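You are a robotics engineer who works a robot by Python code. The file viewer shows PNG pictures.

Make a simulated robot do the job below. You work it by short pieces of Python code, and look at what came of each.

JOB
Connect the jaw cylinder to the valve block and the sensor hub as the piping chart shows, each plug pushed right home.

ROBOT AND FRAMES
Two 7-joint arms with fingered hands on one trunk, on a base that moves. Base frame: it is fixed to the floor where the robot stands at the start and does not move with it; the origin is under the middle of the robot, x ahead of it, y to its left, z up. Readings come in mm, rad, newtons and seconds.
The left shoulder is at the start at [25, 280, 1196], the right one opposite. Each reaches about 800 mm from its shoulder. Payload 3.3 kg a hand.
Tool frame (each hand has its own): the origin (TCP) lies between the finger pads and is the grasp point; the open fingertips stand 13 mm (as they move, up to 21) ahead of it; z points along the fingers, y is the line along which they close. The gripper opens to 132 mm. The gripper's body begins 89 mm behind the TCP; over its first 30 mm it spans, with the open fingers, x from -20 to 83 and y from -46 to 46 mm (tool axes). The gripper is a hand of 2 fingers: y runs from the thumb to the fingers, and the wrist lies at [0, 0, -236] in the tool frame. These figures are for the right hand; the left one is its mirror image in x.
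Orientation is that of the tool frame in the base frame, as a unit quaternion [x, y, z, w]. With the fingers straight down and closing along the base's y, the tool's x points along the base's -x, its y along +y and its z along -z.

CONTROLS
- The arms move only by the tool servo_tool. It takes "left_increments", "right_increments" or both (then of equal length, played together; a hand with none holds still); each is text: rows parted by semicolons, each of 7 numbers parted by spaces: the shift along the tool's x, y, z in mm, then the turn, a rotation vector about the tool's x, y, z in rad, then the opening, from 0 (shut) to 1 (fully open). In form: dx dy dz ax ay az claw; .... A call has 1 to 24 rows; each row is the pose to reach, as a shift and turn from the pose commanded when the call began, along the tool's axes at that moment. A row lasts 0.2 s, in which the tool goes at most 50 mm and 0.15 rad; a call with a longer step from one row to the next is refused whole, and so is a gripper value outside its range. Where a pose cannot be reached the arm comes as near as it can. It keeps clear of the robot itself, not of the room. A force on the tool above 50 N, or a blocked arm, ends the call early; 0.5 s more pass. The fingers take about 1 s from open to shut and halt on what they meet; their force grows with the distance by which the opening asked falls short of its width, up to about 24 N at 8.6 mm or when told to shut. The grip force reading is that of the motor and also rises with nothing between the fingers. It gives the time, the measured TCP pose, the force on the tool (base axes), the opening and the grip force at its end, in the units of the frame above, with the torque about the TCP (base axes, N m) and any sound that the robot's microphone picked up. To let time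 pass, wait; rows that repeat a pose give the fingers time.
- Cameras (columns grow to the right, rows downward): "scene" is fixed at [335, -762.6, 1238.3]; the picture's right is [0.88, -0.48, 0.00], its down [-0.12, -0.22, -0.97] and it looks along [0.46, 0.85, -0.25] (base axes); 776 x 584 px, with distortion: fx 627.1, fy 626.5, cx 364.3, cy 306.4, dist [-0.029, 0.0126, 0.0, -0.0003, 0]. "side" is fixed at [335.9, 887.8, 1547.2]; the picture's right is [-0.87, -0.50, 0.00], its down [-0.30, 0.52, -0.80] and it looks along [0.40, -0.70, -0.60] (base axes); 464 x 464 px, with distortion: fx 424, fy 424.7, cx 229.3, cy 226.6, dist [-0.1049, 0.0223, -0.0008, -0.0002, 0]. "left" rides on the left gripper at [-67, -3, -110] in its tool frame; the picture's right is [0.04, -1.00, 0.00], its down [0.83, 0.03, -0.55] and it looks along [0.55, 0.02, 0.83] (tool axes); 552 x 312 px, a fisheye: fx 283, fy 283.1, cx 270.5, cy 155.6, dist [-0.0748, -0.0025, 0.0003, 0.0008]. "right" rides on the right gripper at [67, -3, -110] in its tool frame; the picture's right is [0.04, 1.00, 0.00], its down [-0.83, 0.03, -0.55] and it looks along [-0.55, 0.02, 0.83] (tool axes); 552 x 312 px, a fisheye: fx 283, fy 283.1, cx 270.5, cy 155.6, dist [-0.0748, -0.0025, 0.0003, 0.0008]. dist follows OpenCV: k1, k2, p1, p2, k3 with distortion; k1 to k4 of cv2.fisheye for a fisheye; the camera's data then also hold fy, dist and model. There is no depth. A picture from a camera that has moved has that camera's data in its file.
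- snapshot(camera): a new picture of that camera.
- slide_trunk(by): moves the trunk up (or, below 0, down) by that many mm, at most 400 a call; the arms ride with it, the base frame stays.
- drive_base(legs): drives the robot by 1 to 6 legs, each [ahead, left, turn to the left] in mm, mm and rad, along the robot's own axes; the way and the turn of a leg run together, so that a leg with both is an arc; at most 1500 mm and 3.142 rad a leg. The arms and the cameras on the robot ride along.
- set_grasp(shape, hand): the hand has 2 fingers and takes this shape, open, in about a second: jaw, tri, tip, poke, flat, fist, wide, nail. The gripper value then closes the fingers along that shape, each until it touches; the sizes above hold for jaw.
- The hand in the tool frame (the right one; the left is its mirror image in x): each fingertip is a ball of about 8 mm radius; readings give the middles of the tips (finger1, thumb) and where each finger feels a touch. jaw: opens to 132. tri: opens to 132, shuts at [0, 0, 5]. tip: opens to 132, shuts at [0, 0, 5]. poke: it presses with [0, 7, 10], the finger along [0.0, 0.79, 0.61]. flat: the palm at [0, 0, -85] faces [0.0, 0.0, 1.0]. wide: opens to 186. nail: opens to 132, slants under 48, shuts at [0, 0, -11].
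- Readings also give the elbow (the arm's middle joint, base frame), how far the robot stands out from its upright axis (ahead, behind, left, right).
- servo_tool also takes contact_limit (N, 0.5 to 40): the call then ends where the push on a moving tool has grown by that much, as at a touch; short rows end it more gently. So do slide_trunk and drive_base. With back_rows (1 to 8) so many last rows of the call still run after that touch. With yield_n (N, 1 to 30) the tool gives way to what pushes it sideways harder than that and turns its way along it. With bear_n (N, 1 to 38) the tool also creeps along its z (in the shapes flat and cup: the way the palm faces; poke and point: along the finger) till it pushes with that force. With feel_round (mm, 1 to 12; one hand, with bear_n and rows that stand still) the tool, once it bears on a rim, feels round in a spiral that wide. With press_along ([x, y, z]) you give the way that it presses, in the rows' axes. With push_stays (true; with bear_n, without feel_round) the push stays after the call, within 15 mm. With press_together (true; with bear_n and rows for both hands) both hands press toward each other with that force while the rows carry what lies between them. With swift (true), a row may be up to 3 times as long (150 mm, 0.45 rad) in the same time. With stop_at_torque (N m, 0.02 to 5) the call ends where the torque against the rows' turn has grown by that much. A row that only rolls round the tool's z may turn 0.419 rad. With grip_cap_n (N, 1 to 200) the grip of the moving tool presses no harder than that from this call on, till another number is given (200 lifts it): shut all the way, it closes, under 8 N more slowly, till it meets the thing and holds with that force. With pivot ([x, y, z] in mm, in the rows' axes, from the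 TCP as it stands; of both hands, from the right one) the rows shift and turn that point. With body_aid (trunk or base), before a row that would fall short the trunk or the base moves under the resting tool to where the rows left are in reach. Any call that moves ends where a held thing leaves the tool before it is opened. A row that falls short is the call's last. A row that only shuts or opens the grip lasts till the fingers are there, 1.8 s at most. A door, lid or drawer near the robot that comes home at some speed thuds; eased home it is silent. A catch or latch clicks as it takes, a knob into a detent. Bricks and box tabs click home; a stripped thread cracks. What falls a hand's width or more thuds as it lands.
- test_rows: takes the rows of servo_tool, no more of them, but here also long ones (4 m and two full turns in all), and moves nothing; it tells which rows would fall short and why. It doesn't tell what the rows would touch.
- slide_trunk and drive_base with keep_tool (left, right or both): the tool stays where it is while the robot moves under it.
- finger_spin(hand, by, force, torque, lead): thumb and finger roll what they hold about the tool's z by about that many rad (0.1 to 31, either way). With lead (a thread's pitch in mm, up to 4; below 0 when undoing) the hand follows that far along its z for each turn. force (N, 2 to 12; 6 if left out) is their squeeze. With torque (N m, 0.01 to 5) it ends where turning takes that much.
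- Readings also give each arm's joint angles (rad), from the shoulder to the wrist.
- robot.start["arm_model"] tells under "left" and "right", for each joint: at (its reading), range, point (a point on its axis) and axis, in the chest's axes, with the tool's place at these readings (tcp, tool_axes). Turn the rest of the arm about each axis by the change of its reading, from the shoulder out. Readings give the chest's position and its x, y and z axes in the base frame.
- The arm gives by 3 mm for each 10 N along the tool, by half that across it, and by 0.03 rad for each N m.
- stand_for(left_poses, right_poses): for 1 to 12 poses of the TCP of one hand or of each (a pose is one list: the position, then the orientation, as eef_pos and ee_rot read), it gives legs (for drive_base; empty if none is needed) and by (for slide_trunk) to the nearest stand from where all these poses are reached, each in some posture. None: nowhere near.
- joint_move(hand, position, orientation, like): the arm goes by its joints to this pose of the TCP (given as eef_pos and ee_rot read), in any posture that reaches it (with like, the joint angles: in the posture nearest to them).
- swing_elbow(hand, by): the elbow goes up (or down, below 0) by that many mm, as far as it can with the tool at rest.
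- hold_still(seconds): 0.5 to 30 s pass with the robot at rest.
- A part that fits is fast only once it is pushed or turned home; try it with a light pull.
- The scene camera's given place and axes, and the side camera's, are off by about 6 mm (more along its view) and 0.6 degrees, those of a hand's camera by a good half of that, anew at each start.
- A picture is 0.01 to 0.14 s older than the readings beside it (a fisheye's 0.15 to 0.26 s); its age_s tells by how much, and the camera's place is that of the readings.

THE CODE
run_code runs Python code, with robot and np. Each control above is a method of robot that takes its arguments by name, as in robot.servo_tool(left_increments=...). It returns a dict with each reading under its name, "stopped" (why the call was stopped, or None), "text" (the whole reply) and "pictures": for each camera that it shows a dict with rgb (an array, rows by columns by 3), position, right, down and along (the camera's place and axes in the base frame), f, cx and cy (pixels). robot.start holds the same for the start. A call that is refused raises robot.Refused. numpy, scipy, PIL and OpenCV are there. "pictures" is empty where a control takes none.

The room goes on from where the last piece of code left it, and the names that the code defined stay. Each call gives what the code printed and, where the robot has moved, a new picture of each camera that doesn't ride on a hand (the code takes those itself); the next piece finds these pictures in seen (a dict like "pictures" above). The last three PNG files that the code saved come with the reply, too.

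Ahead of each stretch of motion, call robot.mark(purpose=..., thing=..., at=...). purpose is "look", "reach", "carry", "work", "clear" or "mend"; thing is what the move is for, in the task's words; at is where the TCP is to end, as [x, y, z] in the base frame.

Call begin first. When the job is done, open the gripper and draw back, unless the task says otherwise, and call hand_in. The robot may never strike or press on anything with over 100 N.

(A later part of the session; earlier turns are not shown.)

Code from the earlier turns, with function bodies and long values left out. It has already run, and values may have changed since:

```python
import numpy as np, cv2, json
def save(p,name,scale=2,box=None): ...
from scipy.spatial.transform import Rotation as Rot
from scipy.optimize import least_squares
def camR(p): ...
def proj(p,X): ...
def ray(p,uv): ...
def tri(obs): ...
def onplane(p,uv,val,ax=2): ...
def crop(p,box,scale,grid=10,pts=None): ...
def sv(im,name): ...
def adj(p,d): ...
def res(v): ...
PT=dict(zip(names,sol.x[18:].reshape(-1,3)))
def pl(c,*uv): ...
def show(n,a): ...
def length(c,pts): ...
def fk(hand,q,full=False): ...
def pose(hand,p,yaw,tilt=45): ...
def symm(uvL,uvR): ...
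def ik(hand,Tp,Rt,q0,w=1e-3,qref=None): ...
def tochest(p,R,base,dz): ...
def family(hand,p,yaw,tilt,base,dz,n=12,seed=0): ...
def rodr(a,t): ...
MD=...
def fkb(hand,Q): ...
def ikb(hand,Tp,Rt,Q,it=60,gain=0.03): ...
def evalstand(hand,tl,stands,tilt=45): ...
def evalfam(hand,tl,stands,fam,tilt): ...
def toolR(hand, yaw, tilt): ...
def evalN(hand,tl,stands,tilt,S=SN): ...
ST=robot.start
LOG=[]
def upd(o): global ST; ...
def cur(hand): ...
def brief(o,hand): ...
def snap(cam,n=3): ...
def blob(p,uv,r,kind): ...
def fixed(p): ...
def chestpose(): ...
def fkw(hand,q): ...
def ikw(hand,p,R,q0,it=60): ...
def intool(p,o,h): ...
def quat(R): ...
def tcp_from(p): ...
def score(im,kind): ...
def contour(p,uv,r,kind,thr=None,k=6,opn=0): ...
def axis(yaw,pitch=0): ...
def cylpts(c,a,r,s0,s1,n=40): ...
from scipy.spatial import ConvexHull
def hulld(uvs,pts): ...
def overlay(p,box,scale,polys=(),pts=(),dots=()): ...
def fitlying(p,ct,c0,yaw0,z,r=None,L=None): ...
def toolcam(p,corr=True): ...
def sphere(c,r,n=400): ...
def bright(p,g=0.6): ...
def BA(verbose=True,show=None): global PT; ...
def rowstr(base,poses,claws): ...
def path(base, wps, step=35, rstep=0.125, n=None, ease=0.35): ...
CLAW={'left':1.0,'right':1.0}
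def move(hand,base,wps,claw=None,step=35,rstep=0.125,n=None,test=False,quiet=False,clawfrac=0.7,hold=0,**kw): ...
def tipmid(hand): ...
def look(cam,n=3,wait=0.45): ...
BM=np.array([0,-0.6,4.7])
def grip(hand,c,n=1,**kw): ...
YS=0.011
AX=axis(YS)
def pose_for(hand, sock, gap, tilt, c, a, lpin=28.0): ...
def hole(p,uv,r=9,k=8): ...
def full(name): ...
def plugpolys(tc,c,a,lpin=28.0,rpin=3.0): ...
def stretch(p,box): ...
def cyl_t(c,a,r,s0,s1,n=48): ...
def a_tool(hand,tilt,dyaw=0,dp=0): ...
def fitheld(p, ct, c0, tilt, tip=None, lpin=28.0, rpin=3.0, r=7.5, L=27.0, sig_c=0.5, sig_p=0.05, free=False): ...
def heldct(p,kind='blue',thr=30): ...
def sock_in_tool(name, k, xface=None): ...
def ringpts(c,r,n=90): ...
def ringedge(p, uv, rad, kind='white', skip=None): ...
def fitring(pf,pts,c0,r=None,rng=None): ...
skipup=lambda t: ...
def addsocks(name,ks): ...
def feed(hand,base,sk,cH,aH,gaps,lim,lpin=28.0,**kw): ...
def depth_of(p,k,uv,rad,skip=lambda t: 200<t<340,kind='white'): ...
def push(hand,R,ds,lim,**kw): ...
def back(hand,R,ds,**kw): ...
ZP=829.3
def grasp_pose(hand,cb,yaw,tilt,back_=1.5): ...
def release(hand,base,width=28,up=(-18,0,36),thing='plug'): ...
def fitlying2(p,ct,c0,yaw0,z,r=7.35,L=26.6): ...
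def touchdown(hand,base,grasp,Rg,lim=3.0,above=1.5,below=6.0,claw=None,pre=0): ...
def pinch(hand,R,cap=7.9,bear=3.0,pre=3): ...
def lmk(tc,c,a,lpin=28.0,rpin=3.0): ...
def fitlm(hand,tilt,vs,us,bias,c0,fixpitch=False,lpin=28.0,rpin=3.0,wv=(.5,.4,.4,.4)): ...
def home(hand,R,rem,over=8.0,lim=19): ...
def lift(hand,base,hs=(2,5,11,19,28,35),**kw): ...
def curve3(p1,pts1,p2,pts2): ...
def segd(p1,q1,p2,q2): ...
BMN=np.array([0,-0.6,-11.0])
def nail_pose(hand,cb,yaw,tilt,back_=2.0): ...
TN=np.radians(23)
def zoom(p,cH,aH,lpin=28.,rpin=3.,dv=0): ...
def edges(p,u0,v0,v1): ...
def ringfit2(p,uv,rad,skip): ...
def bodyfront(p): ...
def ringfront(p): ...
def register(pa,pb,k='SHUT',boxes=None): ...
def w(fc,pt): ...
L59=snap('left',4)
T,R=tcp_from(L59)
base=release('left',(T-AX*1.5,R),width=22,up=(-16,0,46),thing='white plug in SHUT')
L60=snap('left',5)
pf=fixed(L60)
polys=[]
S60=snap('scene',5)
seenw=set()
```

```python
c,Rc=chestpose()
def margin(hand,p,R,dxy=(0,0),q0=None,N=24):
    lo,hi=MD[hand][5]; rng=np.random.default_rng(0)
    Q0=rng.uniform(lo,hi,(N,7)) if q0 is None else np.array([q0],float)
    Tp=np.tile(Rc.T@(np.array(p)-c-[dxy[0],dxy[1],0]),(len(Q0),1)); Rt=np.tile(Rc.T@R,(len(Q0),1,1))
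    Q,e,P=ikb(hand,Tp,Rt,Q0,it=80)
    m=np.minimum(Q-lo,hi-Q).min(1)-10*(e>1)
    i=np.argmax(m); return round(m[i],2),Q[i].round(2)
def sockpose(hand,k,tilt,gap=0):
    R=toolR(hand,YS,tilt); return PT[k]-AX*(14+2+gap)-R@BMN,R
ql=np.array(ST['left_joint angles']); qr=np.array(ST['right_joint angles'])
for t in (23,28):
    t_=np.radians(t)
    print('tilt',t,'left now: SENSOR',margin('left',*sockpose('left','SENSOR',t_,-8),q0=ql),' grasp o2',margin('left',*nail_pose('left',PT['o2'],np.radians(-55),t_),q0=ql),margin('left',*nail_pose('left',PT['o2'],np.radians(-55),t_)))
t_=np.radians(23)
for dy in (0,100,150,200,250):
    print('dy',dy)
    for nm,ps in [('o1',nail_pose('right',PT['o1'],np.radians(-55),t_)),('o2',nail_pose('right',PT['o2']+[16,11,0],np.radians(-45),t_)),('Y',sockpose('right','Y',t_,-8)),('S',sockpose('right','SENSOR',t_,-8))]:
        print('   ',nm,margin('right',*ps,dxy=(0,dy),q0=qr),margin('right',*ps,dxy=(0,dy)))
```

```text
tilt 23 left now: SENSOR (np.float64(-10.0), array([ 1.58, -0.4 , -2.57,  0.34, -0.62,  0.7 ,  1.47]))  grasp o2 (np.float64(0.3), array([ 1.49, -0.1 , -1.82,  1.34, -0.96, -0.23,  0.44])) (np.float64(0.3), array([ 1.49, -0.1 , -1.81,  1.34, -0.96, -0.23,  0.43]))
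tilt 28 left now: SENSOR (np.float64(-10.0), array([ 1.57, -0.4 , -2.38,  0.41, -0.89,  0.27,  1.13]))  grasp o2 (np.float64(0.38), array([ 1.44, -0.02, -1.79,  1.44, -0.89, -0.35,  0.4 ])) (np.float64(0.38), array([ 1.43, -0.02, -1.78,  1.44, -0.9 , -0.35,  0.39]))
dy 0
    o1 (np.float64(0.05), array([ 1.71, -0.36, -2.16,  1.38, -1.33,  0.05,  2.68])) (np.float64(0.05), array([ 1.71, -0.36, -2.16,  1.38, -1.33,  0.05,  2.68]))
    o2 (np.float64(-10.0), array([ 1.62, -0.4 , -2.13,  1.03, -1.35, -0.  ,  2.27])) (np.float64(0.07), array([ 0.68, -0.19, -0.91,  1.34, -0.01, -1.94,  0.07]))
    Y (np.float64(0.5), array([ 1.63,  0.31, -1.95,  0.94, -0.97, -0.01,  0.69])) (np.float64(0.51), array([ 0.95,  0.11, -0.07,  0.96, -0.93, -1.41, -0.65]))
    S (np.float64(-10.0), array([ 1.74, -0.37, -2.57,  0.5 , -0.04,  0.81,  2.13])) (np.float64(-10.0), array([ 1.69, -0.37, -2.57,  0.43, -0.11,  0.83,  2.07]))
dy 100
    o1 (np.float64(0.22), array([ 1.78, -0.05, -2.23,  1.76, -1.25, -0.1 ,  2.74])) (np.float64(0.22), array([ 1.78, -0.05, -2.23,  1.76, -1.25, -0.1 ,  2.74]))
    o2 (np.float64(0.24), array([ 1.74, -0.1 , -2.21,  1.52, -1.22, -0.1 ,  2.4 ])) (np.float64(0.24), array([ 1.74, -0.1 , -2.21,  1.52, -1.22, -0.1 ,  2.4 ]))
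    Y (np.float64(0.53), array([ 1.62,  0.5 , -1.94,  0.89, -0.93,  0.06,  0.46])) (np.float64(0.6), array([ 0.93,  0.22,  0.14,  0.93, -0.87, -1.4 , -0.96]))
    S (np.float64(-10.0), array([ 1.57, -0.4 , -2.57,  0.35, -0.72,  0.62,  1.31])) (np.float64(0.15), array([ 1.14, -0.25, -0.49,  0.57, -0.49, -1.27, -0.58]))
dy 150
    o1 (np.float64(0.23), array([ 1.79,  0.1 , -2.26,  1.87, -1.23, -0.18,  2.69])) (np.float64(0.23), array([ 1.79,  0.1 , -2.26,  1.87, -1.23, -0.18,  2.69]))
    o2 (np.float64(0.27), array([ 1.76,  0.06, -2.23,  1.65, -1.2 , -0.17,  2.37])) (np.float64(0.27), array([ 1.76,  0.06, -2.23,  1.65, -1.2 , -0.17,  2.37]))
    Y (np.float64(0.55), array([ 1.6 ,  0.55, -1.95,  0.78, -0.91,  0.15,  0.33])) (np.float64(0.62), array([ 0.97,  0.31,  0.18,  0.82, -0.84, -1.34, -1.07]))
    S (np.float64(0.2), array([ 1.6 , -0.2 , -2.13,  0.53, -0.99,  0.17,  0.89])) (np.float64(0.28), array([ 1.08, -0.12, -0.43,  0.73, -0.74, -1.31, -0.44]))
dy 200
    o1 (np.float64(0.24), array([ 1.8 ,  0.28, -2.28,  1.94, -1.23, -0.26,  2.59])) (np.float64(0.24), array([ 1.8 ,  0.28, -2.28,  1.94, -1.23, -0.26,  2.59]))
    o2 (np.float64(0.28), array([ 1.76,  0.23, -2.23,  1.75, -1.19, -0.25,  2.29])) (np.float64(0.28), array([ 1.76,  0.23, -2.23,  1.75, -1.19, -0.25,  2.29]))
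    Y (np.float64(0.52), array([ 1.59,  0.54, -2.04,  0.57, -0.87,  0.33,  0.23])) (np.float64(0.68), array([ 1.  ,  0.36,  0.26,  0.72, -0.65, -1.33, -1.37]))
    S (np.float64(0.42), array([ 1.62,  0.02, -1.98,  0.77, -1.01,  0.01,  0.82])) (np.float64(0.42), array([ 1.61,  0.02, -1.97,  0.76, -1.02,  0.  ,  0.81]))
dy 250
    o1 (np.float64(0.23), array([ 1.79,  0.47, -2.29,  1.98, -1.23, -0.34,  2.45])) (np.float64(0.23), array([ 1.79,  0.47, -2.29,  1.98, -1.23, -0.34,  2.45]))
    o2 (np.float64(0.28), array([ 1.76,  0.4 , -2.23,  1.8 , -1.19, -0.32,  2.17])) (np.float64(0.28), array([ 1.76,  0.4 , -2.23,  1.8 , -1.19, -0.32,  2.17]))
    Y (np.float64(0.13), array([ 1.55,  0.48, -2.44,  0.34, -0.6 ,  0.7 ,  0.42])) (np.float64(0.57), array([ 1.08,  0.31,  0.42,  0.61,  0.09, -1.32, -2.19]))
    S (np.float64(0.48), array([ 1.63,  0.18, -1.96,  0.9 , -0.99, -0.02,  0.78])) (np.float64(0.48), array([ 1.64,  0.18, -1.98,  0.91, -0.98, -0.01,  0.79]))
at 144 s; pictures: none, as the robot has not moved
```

```python
Rl=toolR('left',0.0,np.radians(12))
wps=[(np.array([885,45,985.]),base[1]),(np.array([770,170,1050.]),Rl)]
o=move('left',base,wps,claw=0.7,test=True,clawfrac=1.0)
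if 'short' not in o['text'] or 'none' in o['text'].lower():
    robot.mark(purpose='clear',thing='white hose',at=[770,170,1050])
    o=move('left',base,wps,claw=0.7,clawfrac=1.0,step=40)
    if not o['stopped']:
        robot.mark(purpose='reach',thing='orange lead',at=[773,27,1108])
        o=upd(robot.drive_base(legs=[[10,185,0.003]])); print(o['text'])
```

```text
10 rows: every row is in reach
left fingertips at the last pose, as now bent (base frame): [[766.0, 154.0, 1060.0], [766.0, 193.0, 1060.0]]
9 rows
t 146.9 stopped: None
   left_eef_pos: [768.7, 172.4, 1049.1]
   left_ee_rot: [0.995, 0.001, 0.104, 0.001]
   left_force: [0.9, 0.0, 0.3]
   left_torque: [0.03, 0.01, 0.02]
   left_gripper_width: 88.1
   left_grip_force: 0.1
   left_shape: nail
   left_fingertips: [[-0.5, 53.9, 4.3], [-0.1, -54.0, 5.0]]
   left_joint angles: [2.395, 0.6, -2.065, 1.97, -1.255, 0.382, 1.312]
   left_elbow: [570.5, 333.9, 1365.4]
   left joints allow a turn about the tool's z of: [4.363, -1.745]
   robot x, y, heading: [359.6, -87.9, -0.003]
time: 148.8
left_eef_pos: [780.6, 358.0, 1048.4]
left_ee_rot: [0.994, 0.0, 0.105, 0.002]
left_force: [-0.5, 0.1, 0.1]
left_torque: [-0.03, -0.02, 0.01]
left_gripper_width: 88.1
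left_grip_force: 0.0
left_shape: nail
left_fingertips: [[-0.5, 53.9, 4.3], [-0.1, -54.0, 5.0]]
left_joint angles: [2.395, 0.602, -2.065, 1.967, -1.253, 0.382, 1.309]
left_elbow: [582.6, 519.4, 1368.2]
right_eef_pos: [775.0, 27.3, 1108.3]
right_ee_rot: [-0.001, 1.0, -0.001, -0.001]
right_force: [-0.7, 0.4, 0.3]
right_torque: [0.0, -0.02, -0.02]
right_gripper_width: 131.9
right_grip_force: 0.1
right_shape: jaw
right_fingertips: [[-0.3, 73.4, 4.6], [-0.5, -74.5, 4.7]]
right_joint angles: [2.361, -0.143, -1.993, 1.138, -1.47, 0.897, 1.157]
right_elbow: [608.9, -117.6, 1382.1]
trunk travel left (down, up): [-475.0, 286.0]
robot x, y, heading: [371.3, 95.1, -0.002]
stands out: [452.0, 295.0, 497.0, 337.0]
chest position: [379.2, 97.3, 1193.8]
chest axes: [[0.9996, -0.0016, -0.0297], [0.0016, 1.0, -0.0021], [0.0297, 0.0021, 0.9996]]
at 149 s; pictures: scene, side
```

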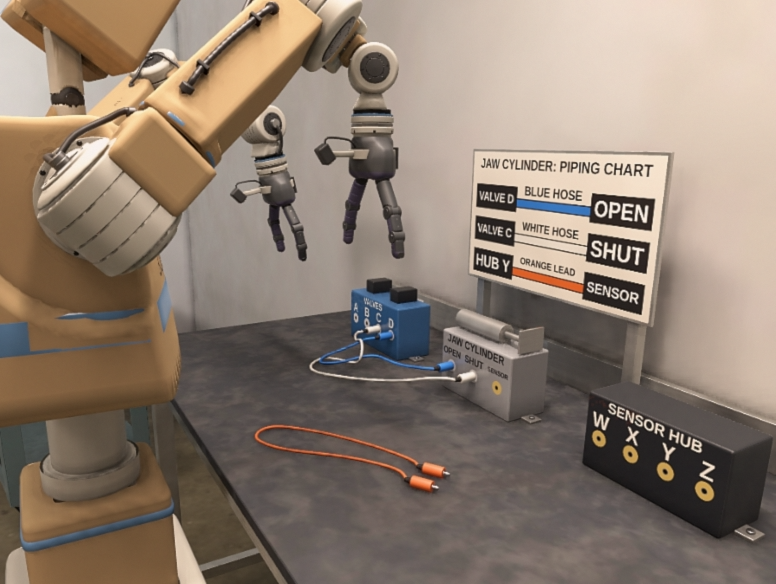

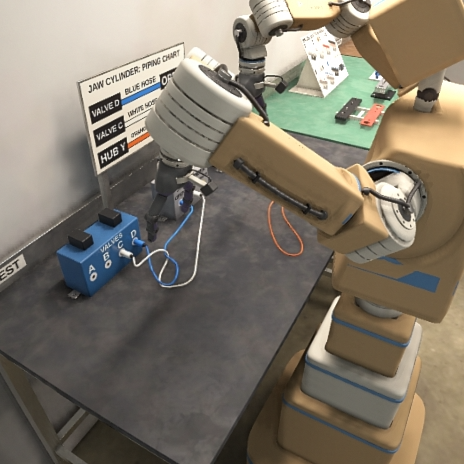

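```python
yo=np.radians(-55); Lat=np.array([-np.sin(yo),np.cos(yo),0])
Rg=toolR('right',yo,TN)
hov=PT['o1']-axis(yo)*2-Lat*22.6+np.array([0,0,38])-Rg@BM
robot.mark(purpose='reach',thing='orange lead plug',at=[float(x) for x in hov])
o=upd(robot.set_grasp(shape='nail',hand='right')); CLAW['right']=1.0
b=cur('right'); print(b[0])
wps=[(hov+[5,25,70],Rot.from_rotvec([0,0,0.1]).as_matrix()@Rg),(hov,Rg)]
o=move('right',b,wps,claw=68/132,test=True,step=40)
if 'every row is in reach' in o['text']:
    o=move('right',b,wps,claw=68/132,step=40,hold=2); baseR=(hov,Rg)
    R1=snap('right',4); save(R1,'a.png',2.2)
```

```text
[ 773.4   25.  1109.2]
11 rows: every row is in reach
right fingertips at the last pose, as now bent (base frame): [[780.0, -143.0, 868.0], [659.0, -227.0, 868.0]]
13 rows
t 153.2 stopped: None
   right_eef_pos: [717.1, -183.2, 870.6]
   right_ee_rot: [0.452, 0.869, -0.095, 0.178]
   right_force: [-1.0, 0.6, -0.1]
   right_mean force: [0.33, -0.1, 0.01]
   right_torque: [0.01, -0.02, 0.01]
   right_gripper_width: 67.6
   right_grip_force: 0.0
   right_shape: nail
   right_fingertips: [[0.0, 42.1, 1.9], [0.3, -42.2, 1.6]]
   right_joint angles: [2.009, 0.215, -2.313, 2.208, -1.21, -0.152, 2.822]
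   right_elbow: [666.4, -227.7, 1290.2]
   right joints allow a turn about the tool's z of: [0.175, -5.76]
   robot x, y, heading: [371.3, 94.7, -0.002]
at 153 s; pictures: scene, side, a.png
```

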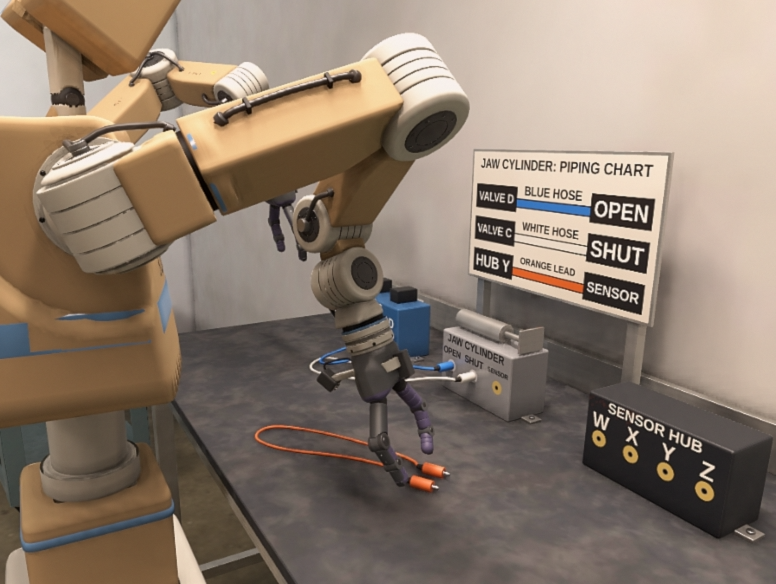

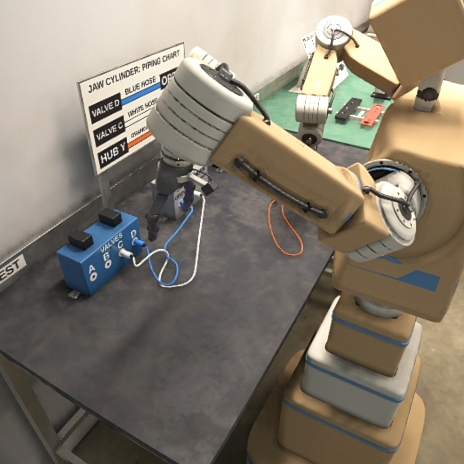

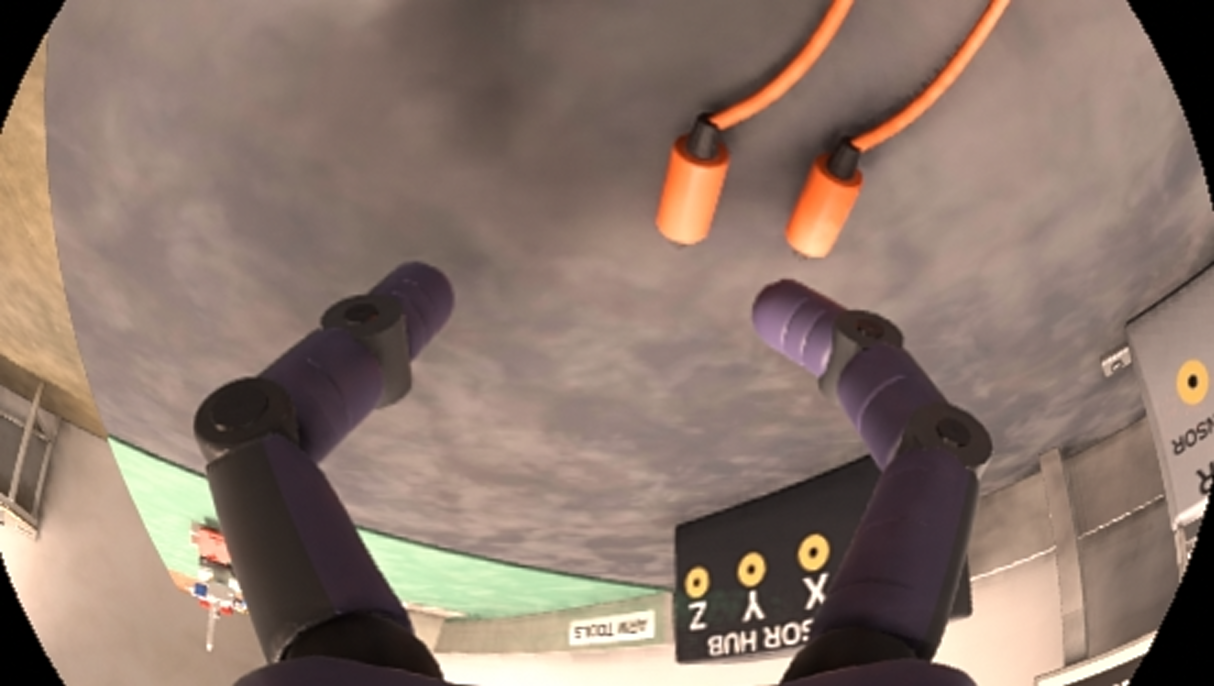

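```python
pf=fixed(R1); tc=toolcam(R1); T,R=tcp_from(R1); print(T,hov)
res={}; polys=[]; dots=[]
for k,uv in [('o1',(314,88)),('o2',(374,96))]:
    ct=contour(R1,uv,32,'orange',opn=9)
    v,e=fitlying2(pf,ct,PT[k],yo,ZP); res[k]=v; print(k,v[:2].round(1),np.degrees(v[2]).round(1),e)
    polys.append(proj(pf,cylpts(np.r_[v[:2],ZP],axis(v[2]),7.35,-13.3,13.3))); dots+=list(ct)
for nm,uv in [('DIP f',(868/2.2,330/2.2)),('PIP f',(951/2.2,433/2.2)),('DIP t',(361/2.2,312/2.2)),('PIP t',(236/2.2,406/2.2))]:
    print(nm,onplane(tc,uv,9.5,0).round(1))
tcl=toolcam(L60)
for nm,uv in [('L DIP f',(372/2.2,340/2.2)),('L PIP f',(226/2.2,443/2.2)),('L DIP t',(826/2.2,322/2.2)),('L PIP t',(981/2.2,418/2.2))]:
    print(nm,onplane(tcl,uv,-9.5,0).round(1))
th=np.linspace(0,2*np.pi,40)
def ballpts(c,r=8):
    u=np.random.default_rng(0).normal(size=(600,3)); return np.array(c)+r*u/np.linalg.norm(u,axis=1)[:,None]
for c_ in ST['right_fingertips']: polys.append(proj(tc,ballpts(c_)))
sv(overlay(R1,(150,35,430,190),4.4,polys,dots=dots) if False else overlay(R1,(150,35,430,190),4,polys,dots=dots),'a.png')
for k in ['X','Y','Z','SENSOR']: print(k,proj(pf,PT[k]).round(1)*2.2)
```

```text
[ 716.7320929  -181.55854548  873.03094017] [ 719.13073979 -183.65106832  871.79228589]
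o1 [ 737.5 -171.7] -57.3 0.9948167013327236
o2 [ 771.7 -153.5] -58.5 0.5578804595193674
DIP f [  9.5  52.2 -18.4]
PIP f [  9.5  57.3 -50.2]
DIP t [  9.5 -48.3 -19.3]
PIP t [  9.5 -62.3 -49.5]
L DIP f [ -9.5  38.5 -21. ]
L PIP f [ -9.5  55.9 -48.2]
L DIP t [ -9.5 -39.3 -19.2]
L PIP t [ -9.5 -57.7 -46.9]
X [[811.58 551.1 ]]
Y [[750.42 568.04]]
Z [[696.96 581.24]]
SENSOR [[1185.8   382.36]]
at 153 s; pictures: a.png
```

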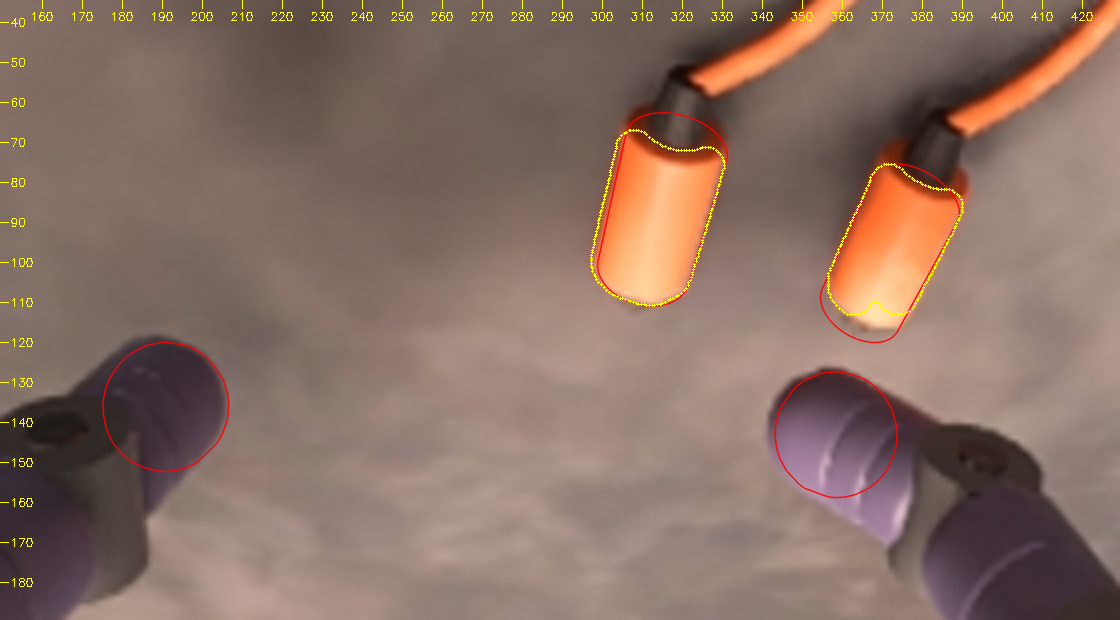

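```python
def ohull(p,uv,r=34,thr=62):
    ct=contour(p,uv,r,'orange',thr=thr,opn=2)
    h=ConvexHull(ct); d=np.abs(hulld(ct,ct)); return ct[d<0.4]
polys=[]; dots=[]
for k,uv in [('o1',(314,88)),('o2',(374,96))]:
    ct=ohull(R1,uv,thr=70)
    v,e=fitlying2(pf,ct,PT[k],yo,ZP,r=7.5,L=28); res[k]=v; print(k,v[:2].round(1),np.degrees(v[2]).round(1),e)
    def f(w): return hulld(proj(pf,cylpts(np.array([w[0],w[1],ZP]),axis(w[2]),w[3],-w[4]/2,w[4]/2)),ct)
    s=least_squares(f,[*v,7.5,28],loss='cauchy',f_scale=0.3,x_scale=[1,1,.05,1,1]); print('  free',s.x.round(2),np.degrees(s.x[2]).round(1),np.median(abs(s.fun))); res[k]=s.x
    polys.append(proj(pf,cylpts(np.r_[s.x[:2],ZP],axis(s.x[2]),s.x[3],-s.x[4]/2,s.x[4]/2))); dots+=list(ct)
sv(overlay(R1,(280,40,410,130),9,polys,dots=dots),'a.png')
```

```text
o1 [ 736.3 -171.4] -57.8 0.2924553962800065
  free [ 736.98 -171.73   -1.01    7.97   25.74] -57.7 0.11654373944833907
o2 [ 769.5 -150.1] -58.4 0.23003351305979436
  free [ 769.92 -150.32   -1.01    7.85   26.71] -58.0 0.11049310622365738
at 153 s; pictures: a.png
```

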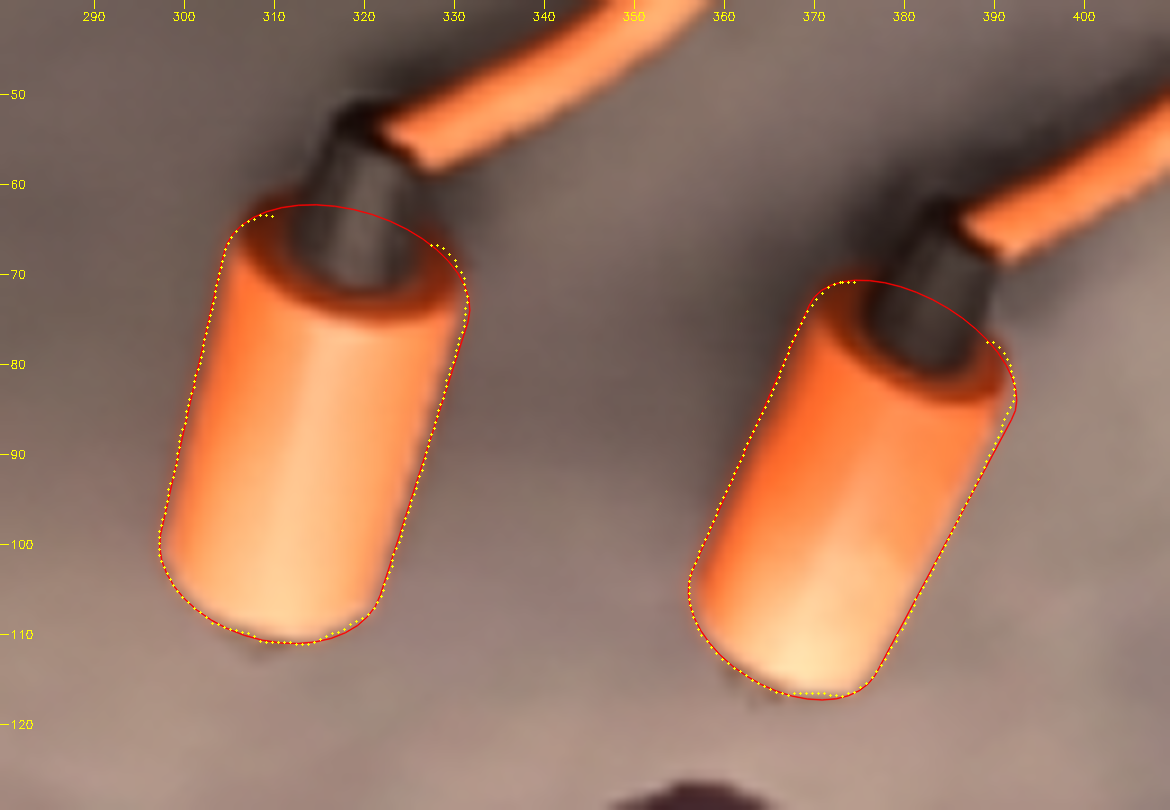

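```python
c1=np.array([736.7,-171.6,ZP]); y1=np.radians(-57.5); a1=axis(y1); Lat=np.array([-np.sin(y1),np.cos(y1),0])
Rg=toolR('right',y1,TN); b=(T,R)
P1=c1+Lat*18.7+a1*1.0+[0,0,4.5]-Rg@np.array([0,46,3.0])
g1,_=nail_pose('right',c1,y1,TN)
P2=P1+Lat*23
P3=g1+[0,0,11]
print(T,P1,P2,P3,g1)
ps=[(P1+[0,0,27],Rg),(P1+[0,0,18],Rg),(P1+[0,0,9],Rg),(P1+[0,0,2.5],Rg),(P1,Rg),(P1+Lat*5,Rg),(P1+Lat*11,Rg),(P1+Lat*17,Rg),(P2,Rg)]
cl=[76]*9
ps+=[(P2+(P3-P2)*f*np.array([1,1,f*f]),Rg) for f in (0.35,0.7,1.0)]+[(P3,Rg)]*2; cl+=[56,38,27,27,27]
txt=rowstr(b,ps,[x/132 for x in cl]); o=robot.test_rows(right_increments=txt); print(o['text'])
if 'every row is in reach' in o['text']:
    robot.mark(purpose='reach',thing='orange lead plug',at=[float(x) for x in g1])
    o=upd(robot.servo_tool(right_increments=txt,contact_limit=4)); brief(o,'right'); CLAW['right']=27/132
    R2=snap('right',4); save(R2,'a.png',2.2)
```

```text
[ 716.7320929  -181.55854548  873.03094017] [ 713.58289409 -186.12305288  836.56151456] [ 732.98089734 -173.76516189  836.56151456] [ 738.44077216 -173.21576955  831.17444661] [ 738.44077216 -173.21576955  820.17444661]
every row is in reach
right fingertips at the last pose, as now bent (base frame): [[776.0, -153.0, 829.0], [705.0, -198.0, 828.0]]
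t 157.2 stopped: None
   right_eef_pos: [739.5, -175.3, 830.8]
   right_ee_rot: [0.47, 0.86, -0.095, 0.176]
   right_force: [0.6, -0.2, -0.7]
   right_mean force: [-0.08, 0.12, -0.07]
   right_torque: [-0.04, 0.01, -0.02]
   right_gripper_width: 27.4
   right_grip_force: 0.0
   right_shape: nail
   right_fingertips: [[0.3, 18.7, -12.0], [-0.1, -22.3, -11.7]]
   right_joint angles: [1.841, 0.202, -2.293, 2.004, -1.232, -0.209, 2.742]
   right_elbow: [680.8, -220.3, 1245.2]
   right joints allow a turn about the tool's z of: [0.349, -5.76]
   robot x, y, heading: [371.3, 94.7, -0.002]
at 157 s; pictures: scene, side, a.png
```

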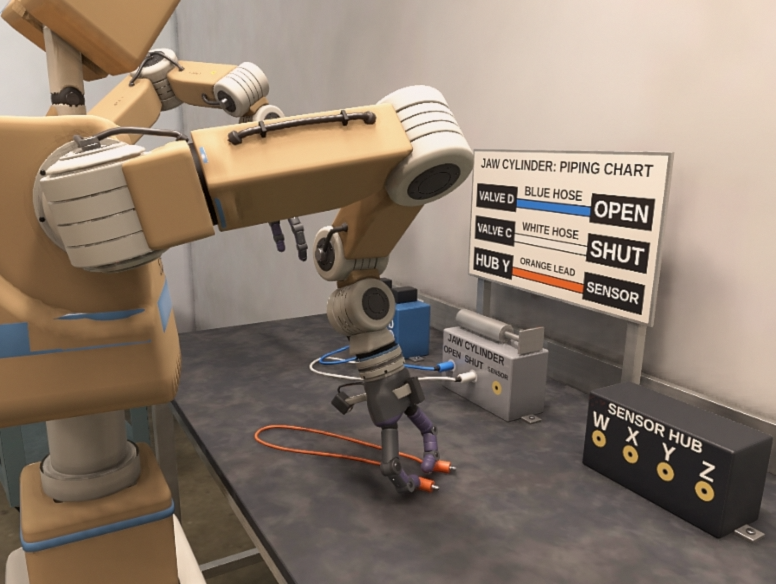

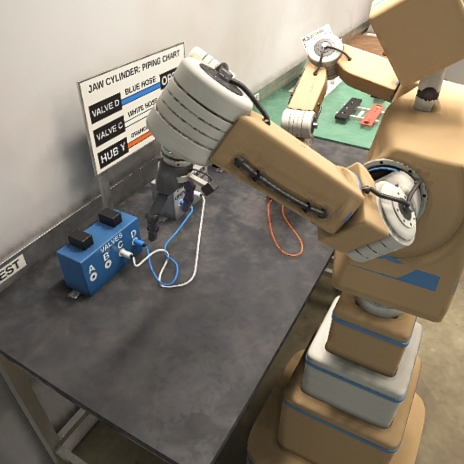

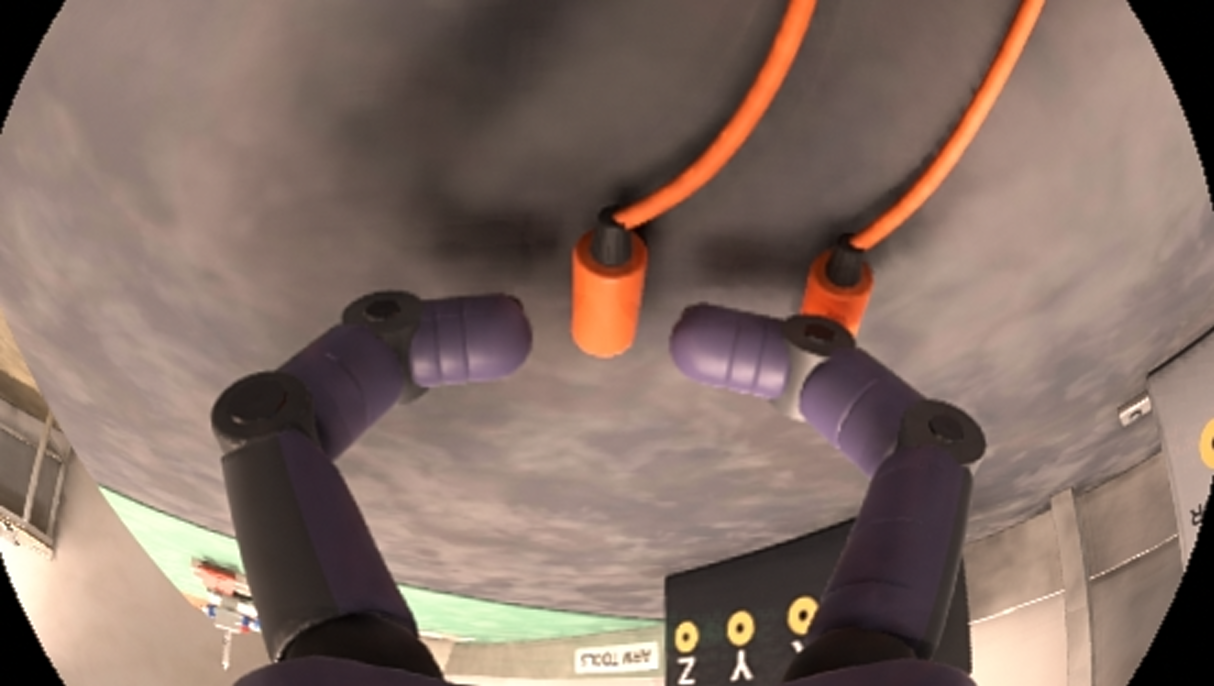

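```python
pf=fixed(R2); tc=toolcam(R2); T,R=tcp_from(R2); print(T,P3)
ct=ohull(R2,(277,135),r=36,thr=70)
def f(w): return hulld(proj(pf,cylpts(np.array([w[0],w[1],ZP]),axis(w[2]),w[3],-w[4]/2,w[4]/2)),ct)
s=least_squares(f,[*c1[:2],y1,7.5,28],loss='cauchy',f_scale=0.3,x_scale=[1,1,.05,1,1]); print(s.x.round(2),np.degrees(s.x[2]).round(1),np.median(abs(s.fun)))
polys=[proj(pf,cylpts(np.r_[s.x[:2],ZP],axis(s.x[2]),s.x[3],-s.x[4]/2,s.x[4]/2))]
c1=np.r_[s.x[:2],ZP]; y1n=s.x[2]
rb=onplane(pf,(841/2.2,270/2.2),ZP); print('o2 rear',rb,(rb-c1)@Lat,(rb-c1)@a1)
for c_ in ST['right_fingertips']: polys.append(proj(tc,ballpts(c_)))
d=onplane(tc,(820/2.2,334/2.2),9.5,0); print('DIP',d)
sv(overlay(R2,(150,80,430,190),4,polys,dots=ct),'a.png')
S=snap('scene',4); sv(crop(S,(380,430,470,510),11),'b.png')
```

```text
[ 738.69563201 -173.96757129  832.35780875] [ 738.44077216 -173.21576955  831.17444661]
[ 737.59 -173.15   -1.      7.7    26.54] -57.3 0.10627046196613321
o2 rear [ 772.86329046 -134.35307115  829.3       ] 50.591067967909936 -13.76832894573377
DIP [  9.5         40.32590202 -20.85236989]
at 157 s; pictures: a.png, b.png
```

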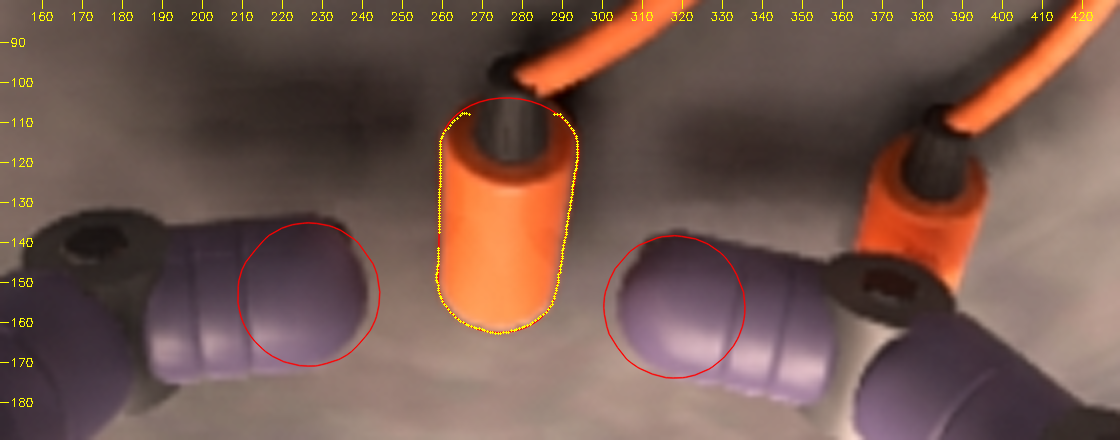

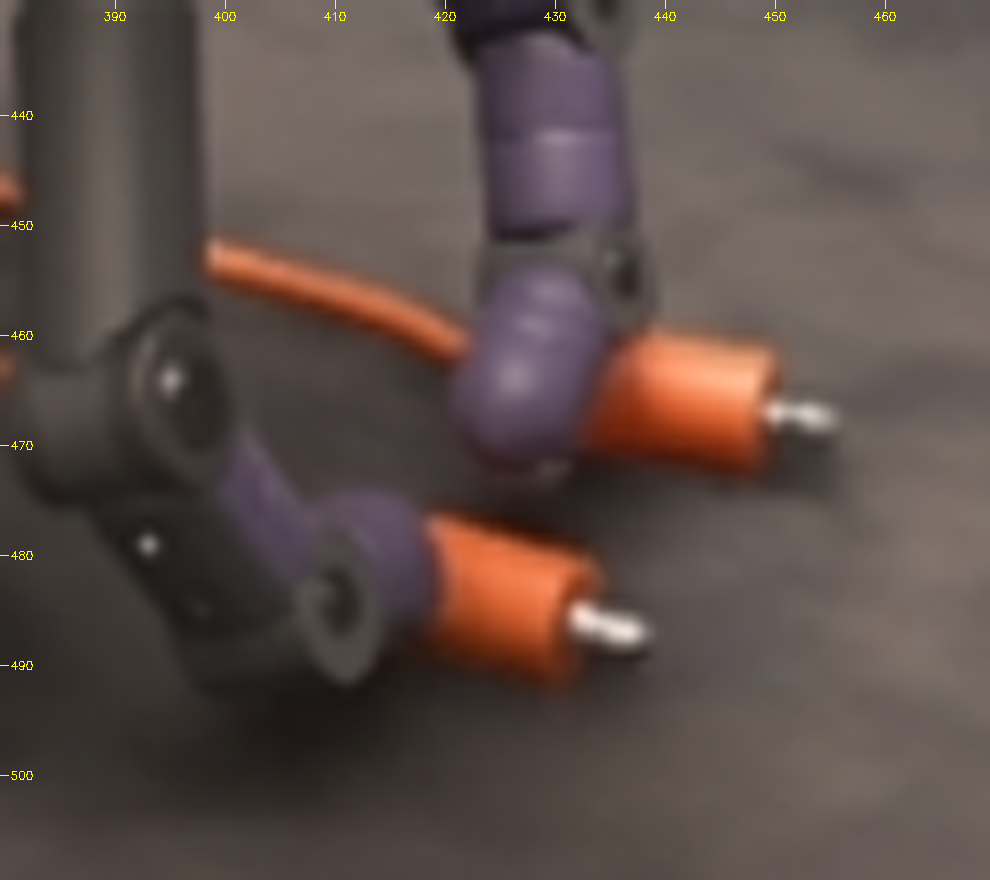

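```python
sf=fixed(S)
t1=onplane(sf,(438.0,487.3),ZP); f1=onplane(sf,(431.5,485.5),ZP); t2=onplane(sf,(455.2,467.8),ZP); f2=onplane(sf,(449.0,466.8),ZP)
print('o1 front/tip',f1,t1,'pred front',c1+axis(y1n)*13.5,'pin',np.linalg.norm(t1-f1))
print('o2 front rel',(f2-f1)@Lat,(f2-f1)@a1,'tip rel',(t2-t1)@Lat,(t2-t1)@a1)
ct2=ohull(R2,(382,136),r=30,thr=70); ct2=ct2[ct2[:,1]<141]
def f(w): return hulld(proj(pf,cylpts(np.array([w[0],w[1],ZP]),axis(w[2]),7.7,-13.25,13.25)),ct2)
s2=least_squares(f,[*(c1+Lat*52)[:2],y1],loss='cauchy',f_scale=0.3,x_scale=[1,1,.05]); c2=np.r_[s2.x[:2],ZP]
print(c2,np.degrees(s2.x[2]),(c2-c1)@Lat,(c2-c1)@a1,np.median(abs(s2.fun)))
sv(overlay(R2,(340,90,420,180),10,[proj(pf,cylpts(c2,axis(s2.x[2]),7.7,-13.25,13.25)),proj(tc,ballpts([0,40.3,-20.9],9.5))],dots=ct2),'a.png')
```

```text
o1 front/tip [ 747.63596542 -184.88407394  829.3       ] [ 752.3843609  -192.34284778  829.3       ] pred front [ 744.87653347 -184.51430484  829.3       ] pin 8.841977537077883
o2 front rel 55.22621434224561 1.7440116094986904 tip rel 56.733890100869885 1.126030347211975
[ 784.29446493 -146.23541541  829.3       ] -49.03492306472596 53.84764381783121 2.3951041230377275 0.10665375445404379
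at 157 s; pictures: a.png
```

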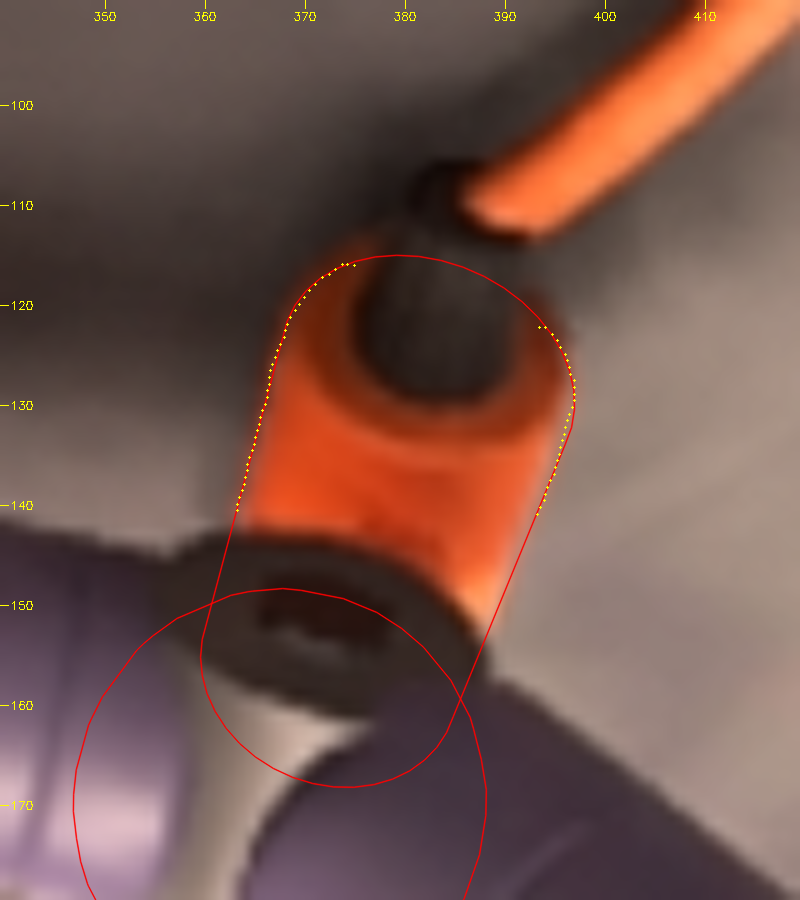

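```python
Rg=toolR('right',y1n,TN); g1,_=nail_pose('right',c1,y1n,TN); g1=g1-Lat*0.6
ps=[(g1+[0,0,z],Rg) for z in (9.5,6.5,3.5,2,1,0,-0.8,-1.6,-2.4,-3.2,-4)]
CLAW['right']=21/132
o=upd(robot.servo_tool(right_increments=rowstr((T,R),ps,[CLAW['right']]*len(ps)),contact_limit=2.5)); brief(o,'right'); print(g1)
R3=snap('right',4); sv(crop(R3,(150,70,430,200),4),'a.png'); print(tcp_from(R3)[0])
```

```text
t 159.4 stopped: stopped in row 8 (right hand): the force on the tool changed by as much as was asked; the commanded pose now lies on the row's line, as far along as the tool got
   right_eef_pos: [740.3, -176.0, 819.4]
   right_ee_rot: [0.471, 0.859, -0.095, 0.175]
   right_force: [-0.1, -0.2, 1.1]
   right_torque: [0.03, 0.01, 0.03]
   right_gripper_width: 21.3
   right_grip_force: 0.0
   right_shape: nail
   right_fingertips: [[-0.3, 17.6, -11.6], [-0.3, -18.8, -10.8]]
   right_touch: [-, [5.5, -12.6, -2.7]]
   right_joint angles: [1.808, 0.202, -2.306, 1.979, -1.223, -0.237, 2.731]
   right_elbow: [681.8, -222.6, 1234.6]
   right joints allow a turn about the tool's z of: [0.349, -5.76]
   robot x, y, heading: [371.3, 94.7, -0.002]
   stopped in row 8 (right hand): the force on the tool changed by as much as was asked; the commanded pose now lies on the row's line, as far along as the tool got
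[ 738.83193412 -175.08126779  820.17444661]
[ 738.26343043 -176.2507906   819.60700496]
at 159 s; pictures: scene, side, a.png
```

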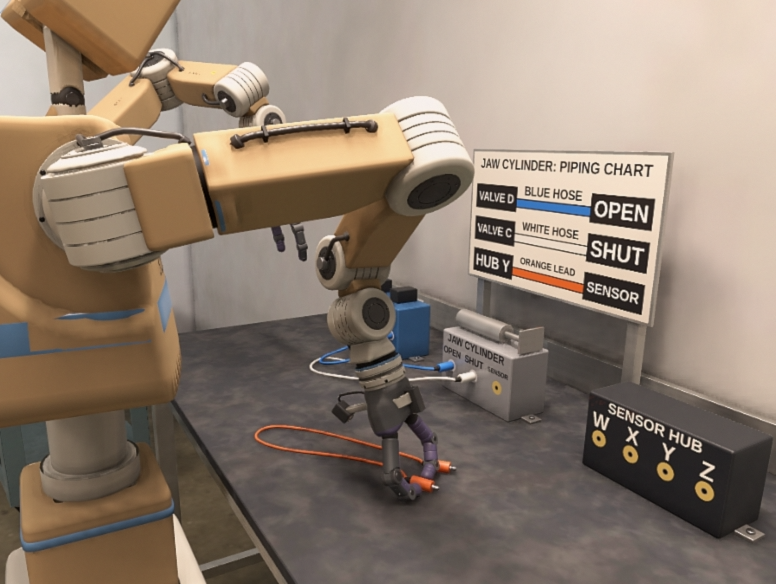

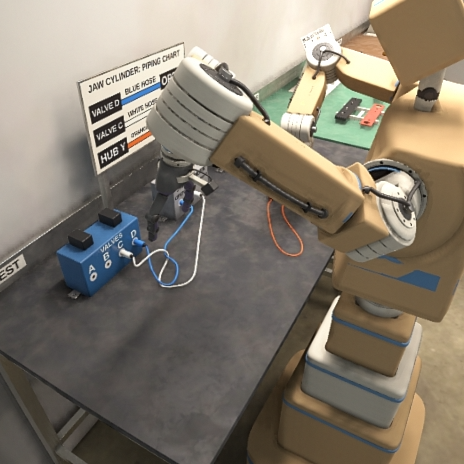

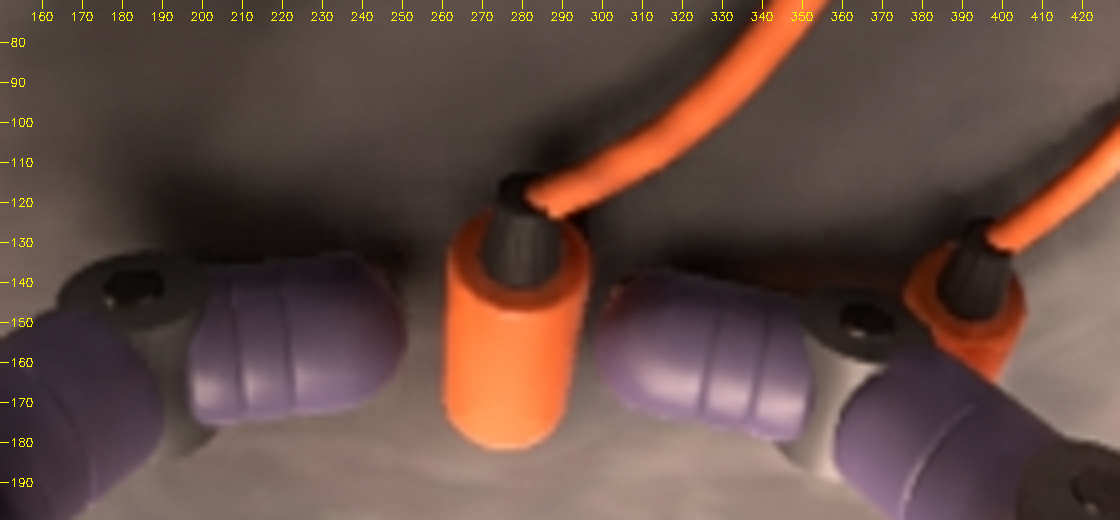

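```python
o=pinch('right',Rg,cap=7.9,bear=3.0,pre=2)
R4=snap('right',3)
if not o['stopped'] and 8<o['right_gripper_width']<16.5:
    robot.mark(purpose='carry',thing='orange lead plug to HUB Y',at=[float(x) for x in sockpose('right','Y',TN)[0]])
    bb=cur('right')
    o=lift('right',bb,hs=(3,9,17,26,34,34),grip_cap_n=200); baseR=(bb[0]+[0,0,34],bb[1])
R5=snap('right',4); sv(np.vstack([crop(R4,(150,70,430,200),4),crop(R5,(150,70,430,200),4)]),'a.png')
```

```text
t 161.7 stopped: None
   right_eef_pos: [740.2, -175.8, 817.1]
   right_ee_rot: [0.469, 0.86, -0.095, 0.177]
   right_force: [-1.0, -0.9, 4.0]
   right_mean force: [-0.08, -0.46, 2.37]
   right_torque: [-0.01, 0.01, -0.01]
   right_gripper_width: 12.0
   right_grip_force: 7.6
   right_shape: nail
   right_fingertips: [[0.4, 13.7, -12.0], [-0.1, -13.4, -11.8]]
   right_touch: [[0.1, 7.2, -10.9], [1.6, -8.4, -9.2]]
   right_joint angles: [1.805, 0.201, -2.306, 1.976, -1.222, -0.239, 2.728]
   right_elbow: [681.4, -225.7, 1235.1]
   right joints allow a turn about the tool's z of: [0.349, -5.76]
   robot x, y, heading: [371.3, 94.7, -0.002]
t 163.1 stopped: None
   right_eef_pos: [739.3, -176.9, 851.1]
   right_ee_rot: [0.471, 0.86, -0.095, 0.175]
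   right_force: [0.2, 0.5, 0.0]
   right_torque: [0.01, -0.02, -0.01]
   right_gripper_width: 10.5
   right_grip_force: 11.1
   right_shape: nail
   right_fingertips: [[0.4, 13.7, -12.0], [-0.4, -12.6, -11.8]]
   right_touch: [[-0.2, 6.7, -11.6], [-0.5, -7.4, -10.9]]
   right_joint angles: [1.892, 0.23, -2.257, 2.047, -1.267, -0.171, 2.747]
   right_elbow: [677.0, -231.9, 1261.9]
   right joints allow a turn about the tool's z of: [0.175, -5.76]
   robot x, y, heading: [371.3, 94.7, -0.002]
at 163 s; pictures: scene, side, a.png
```

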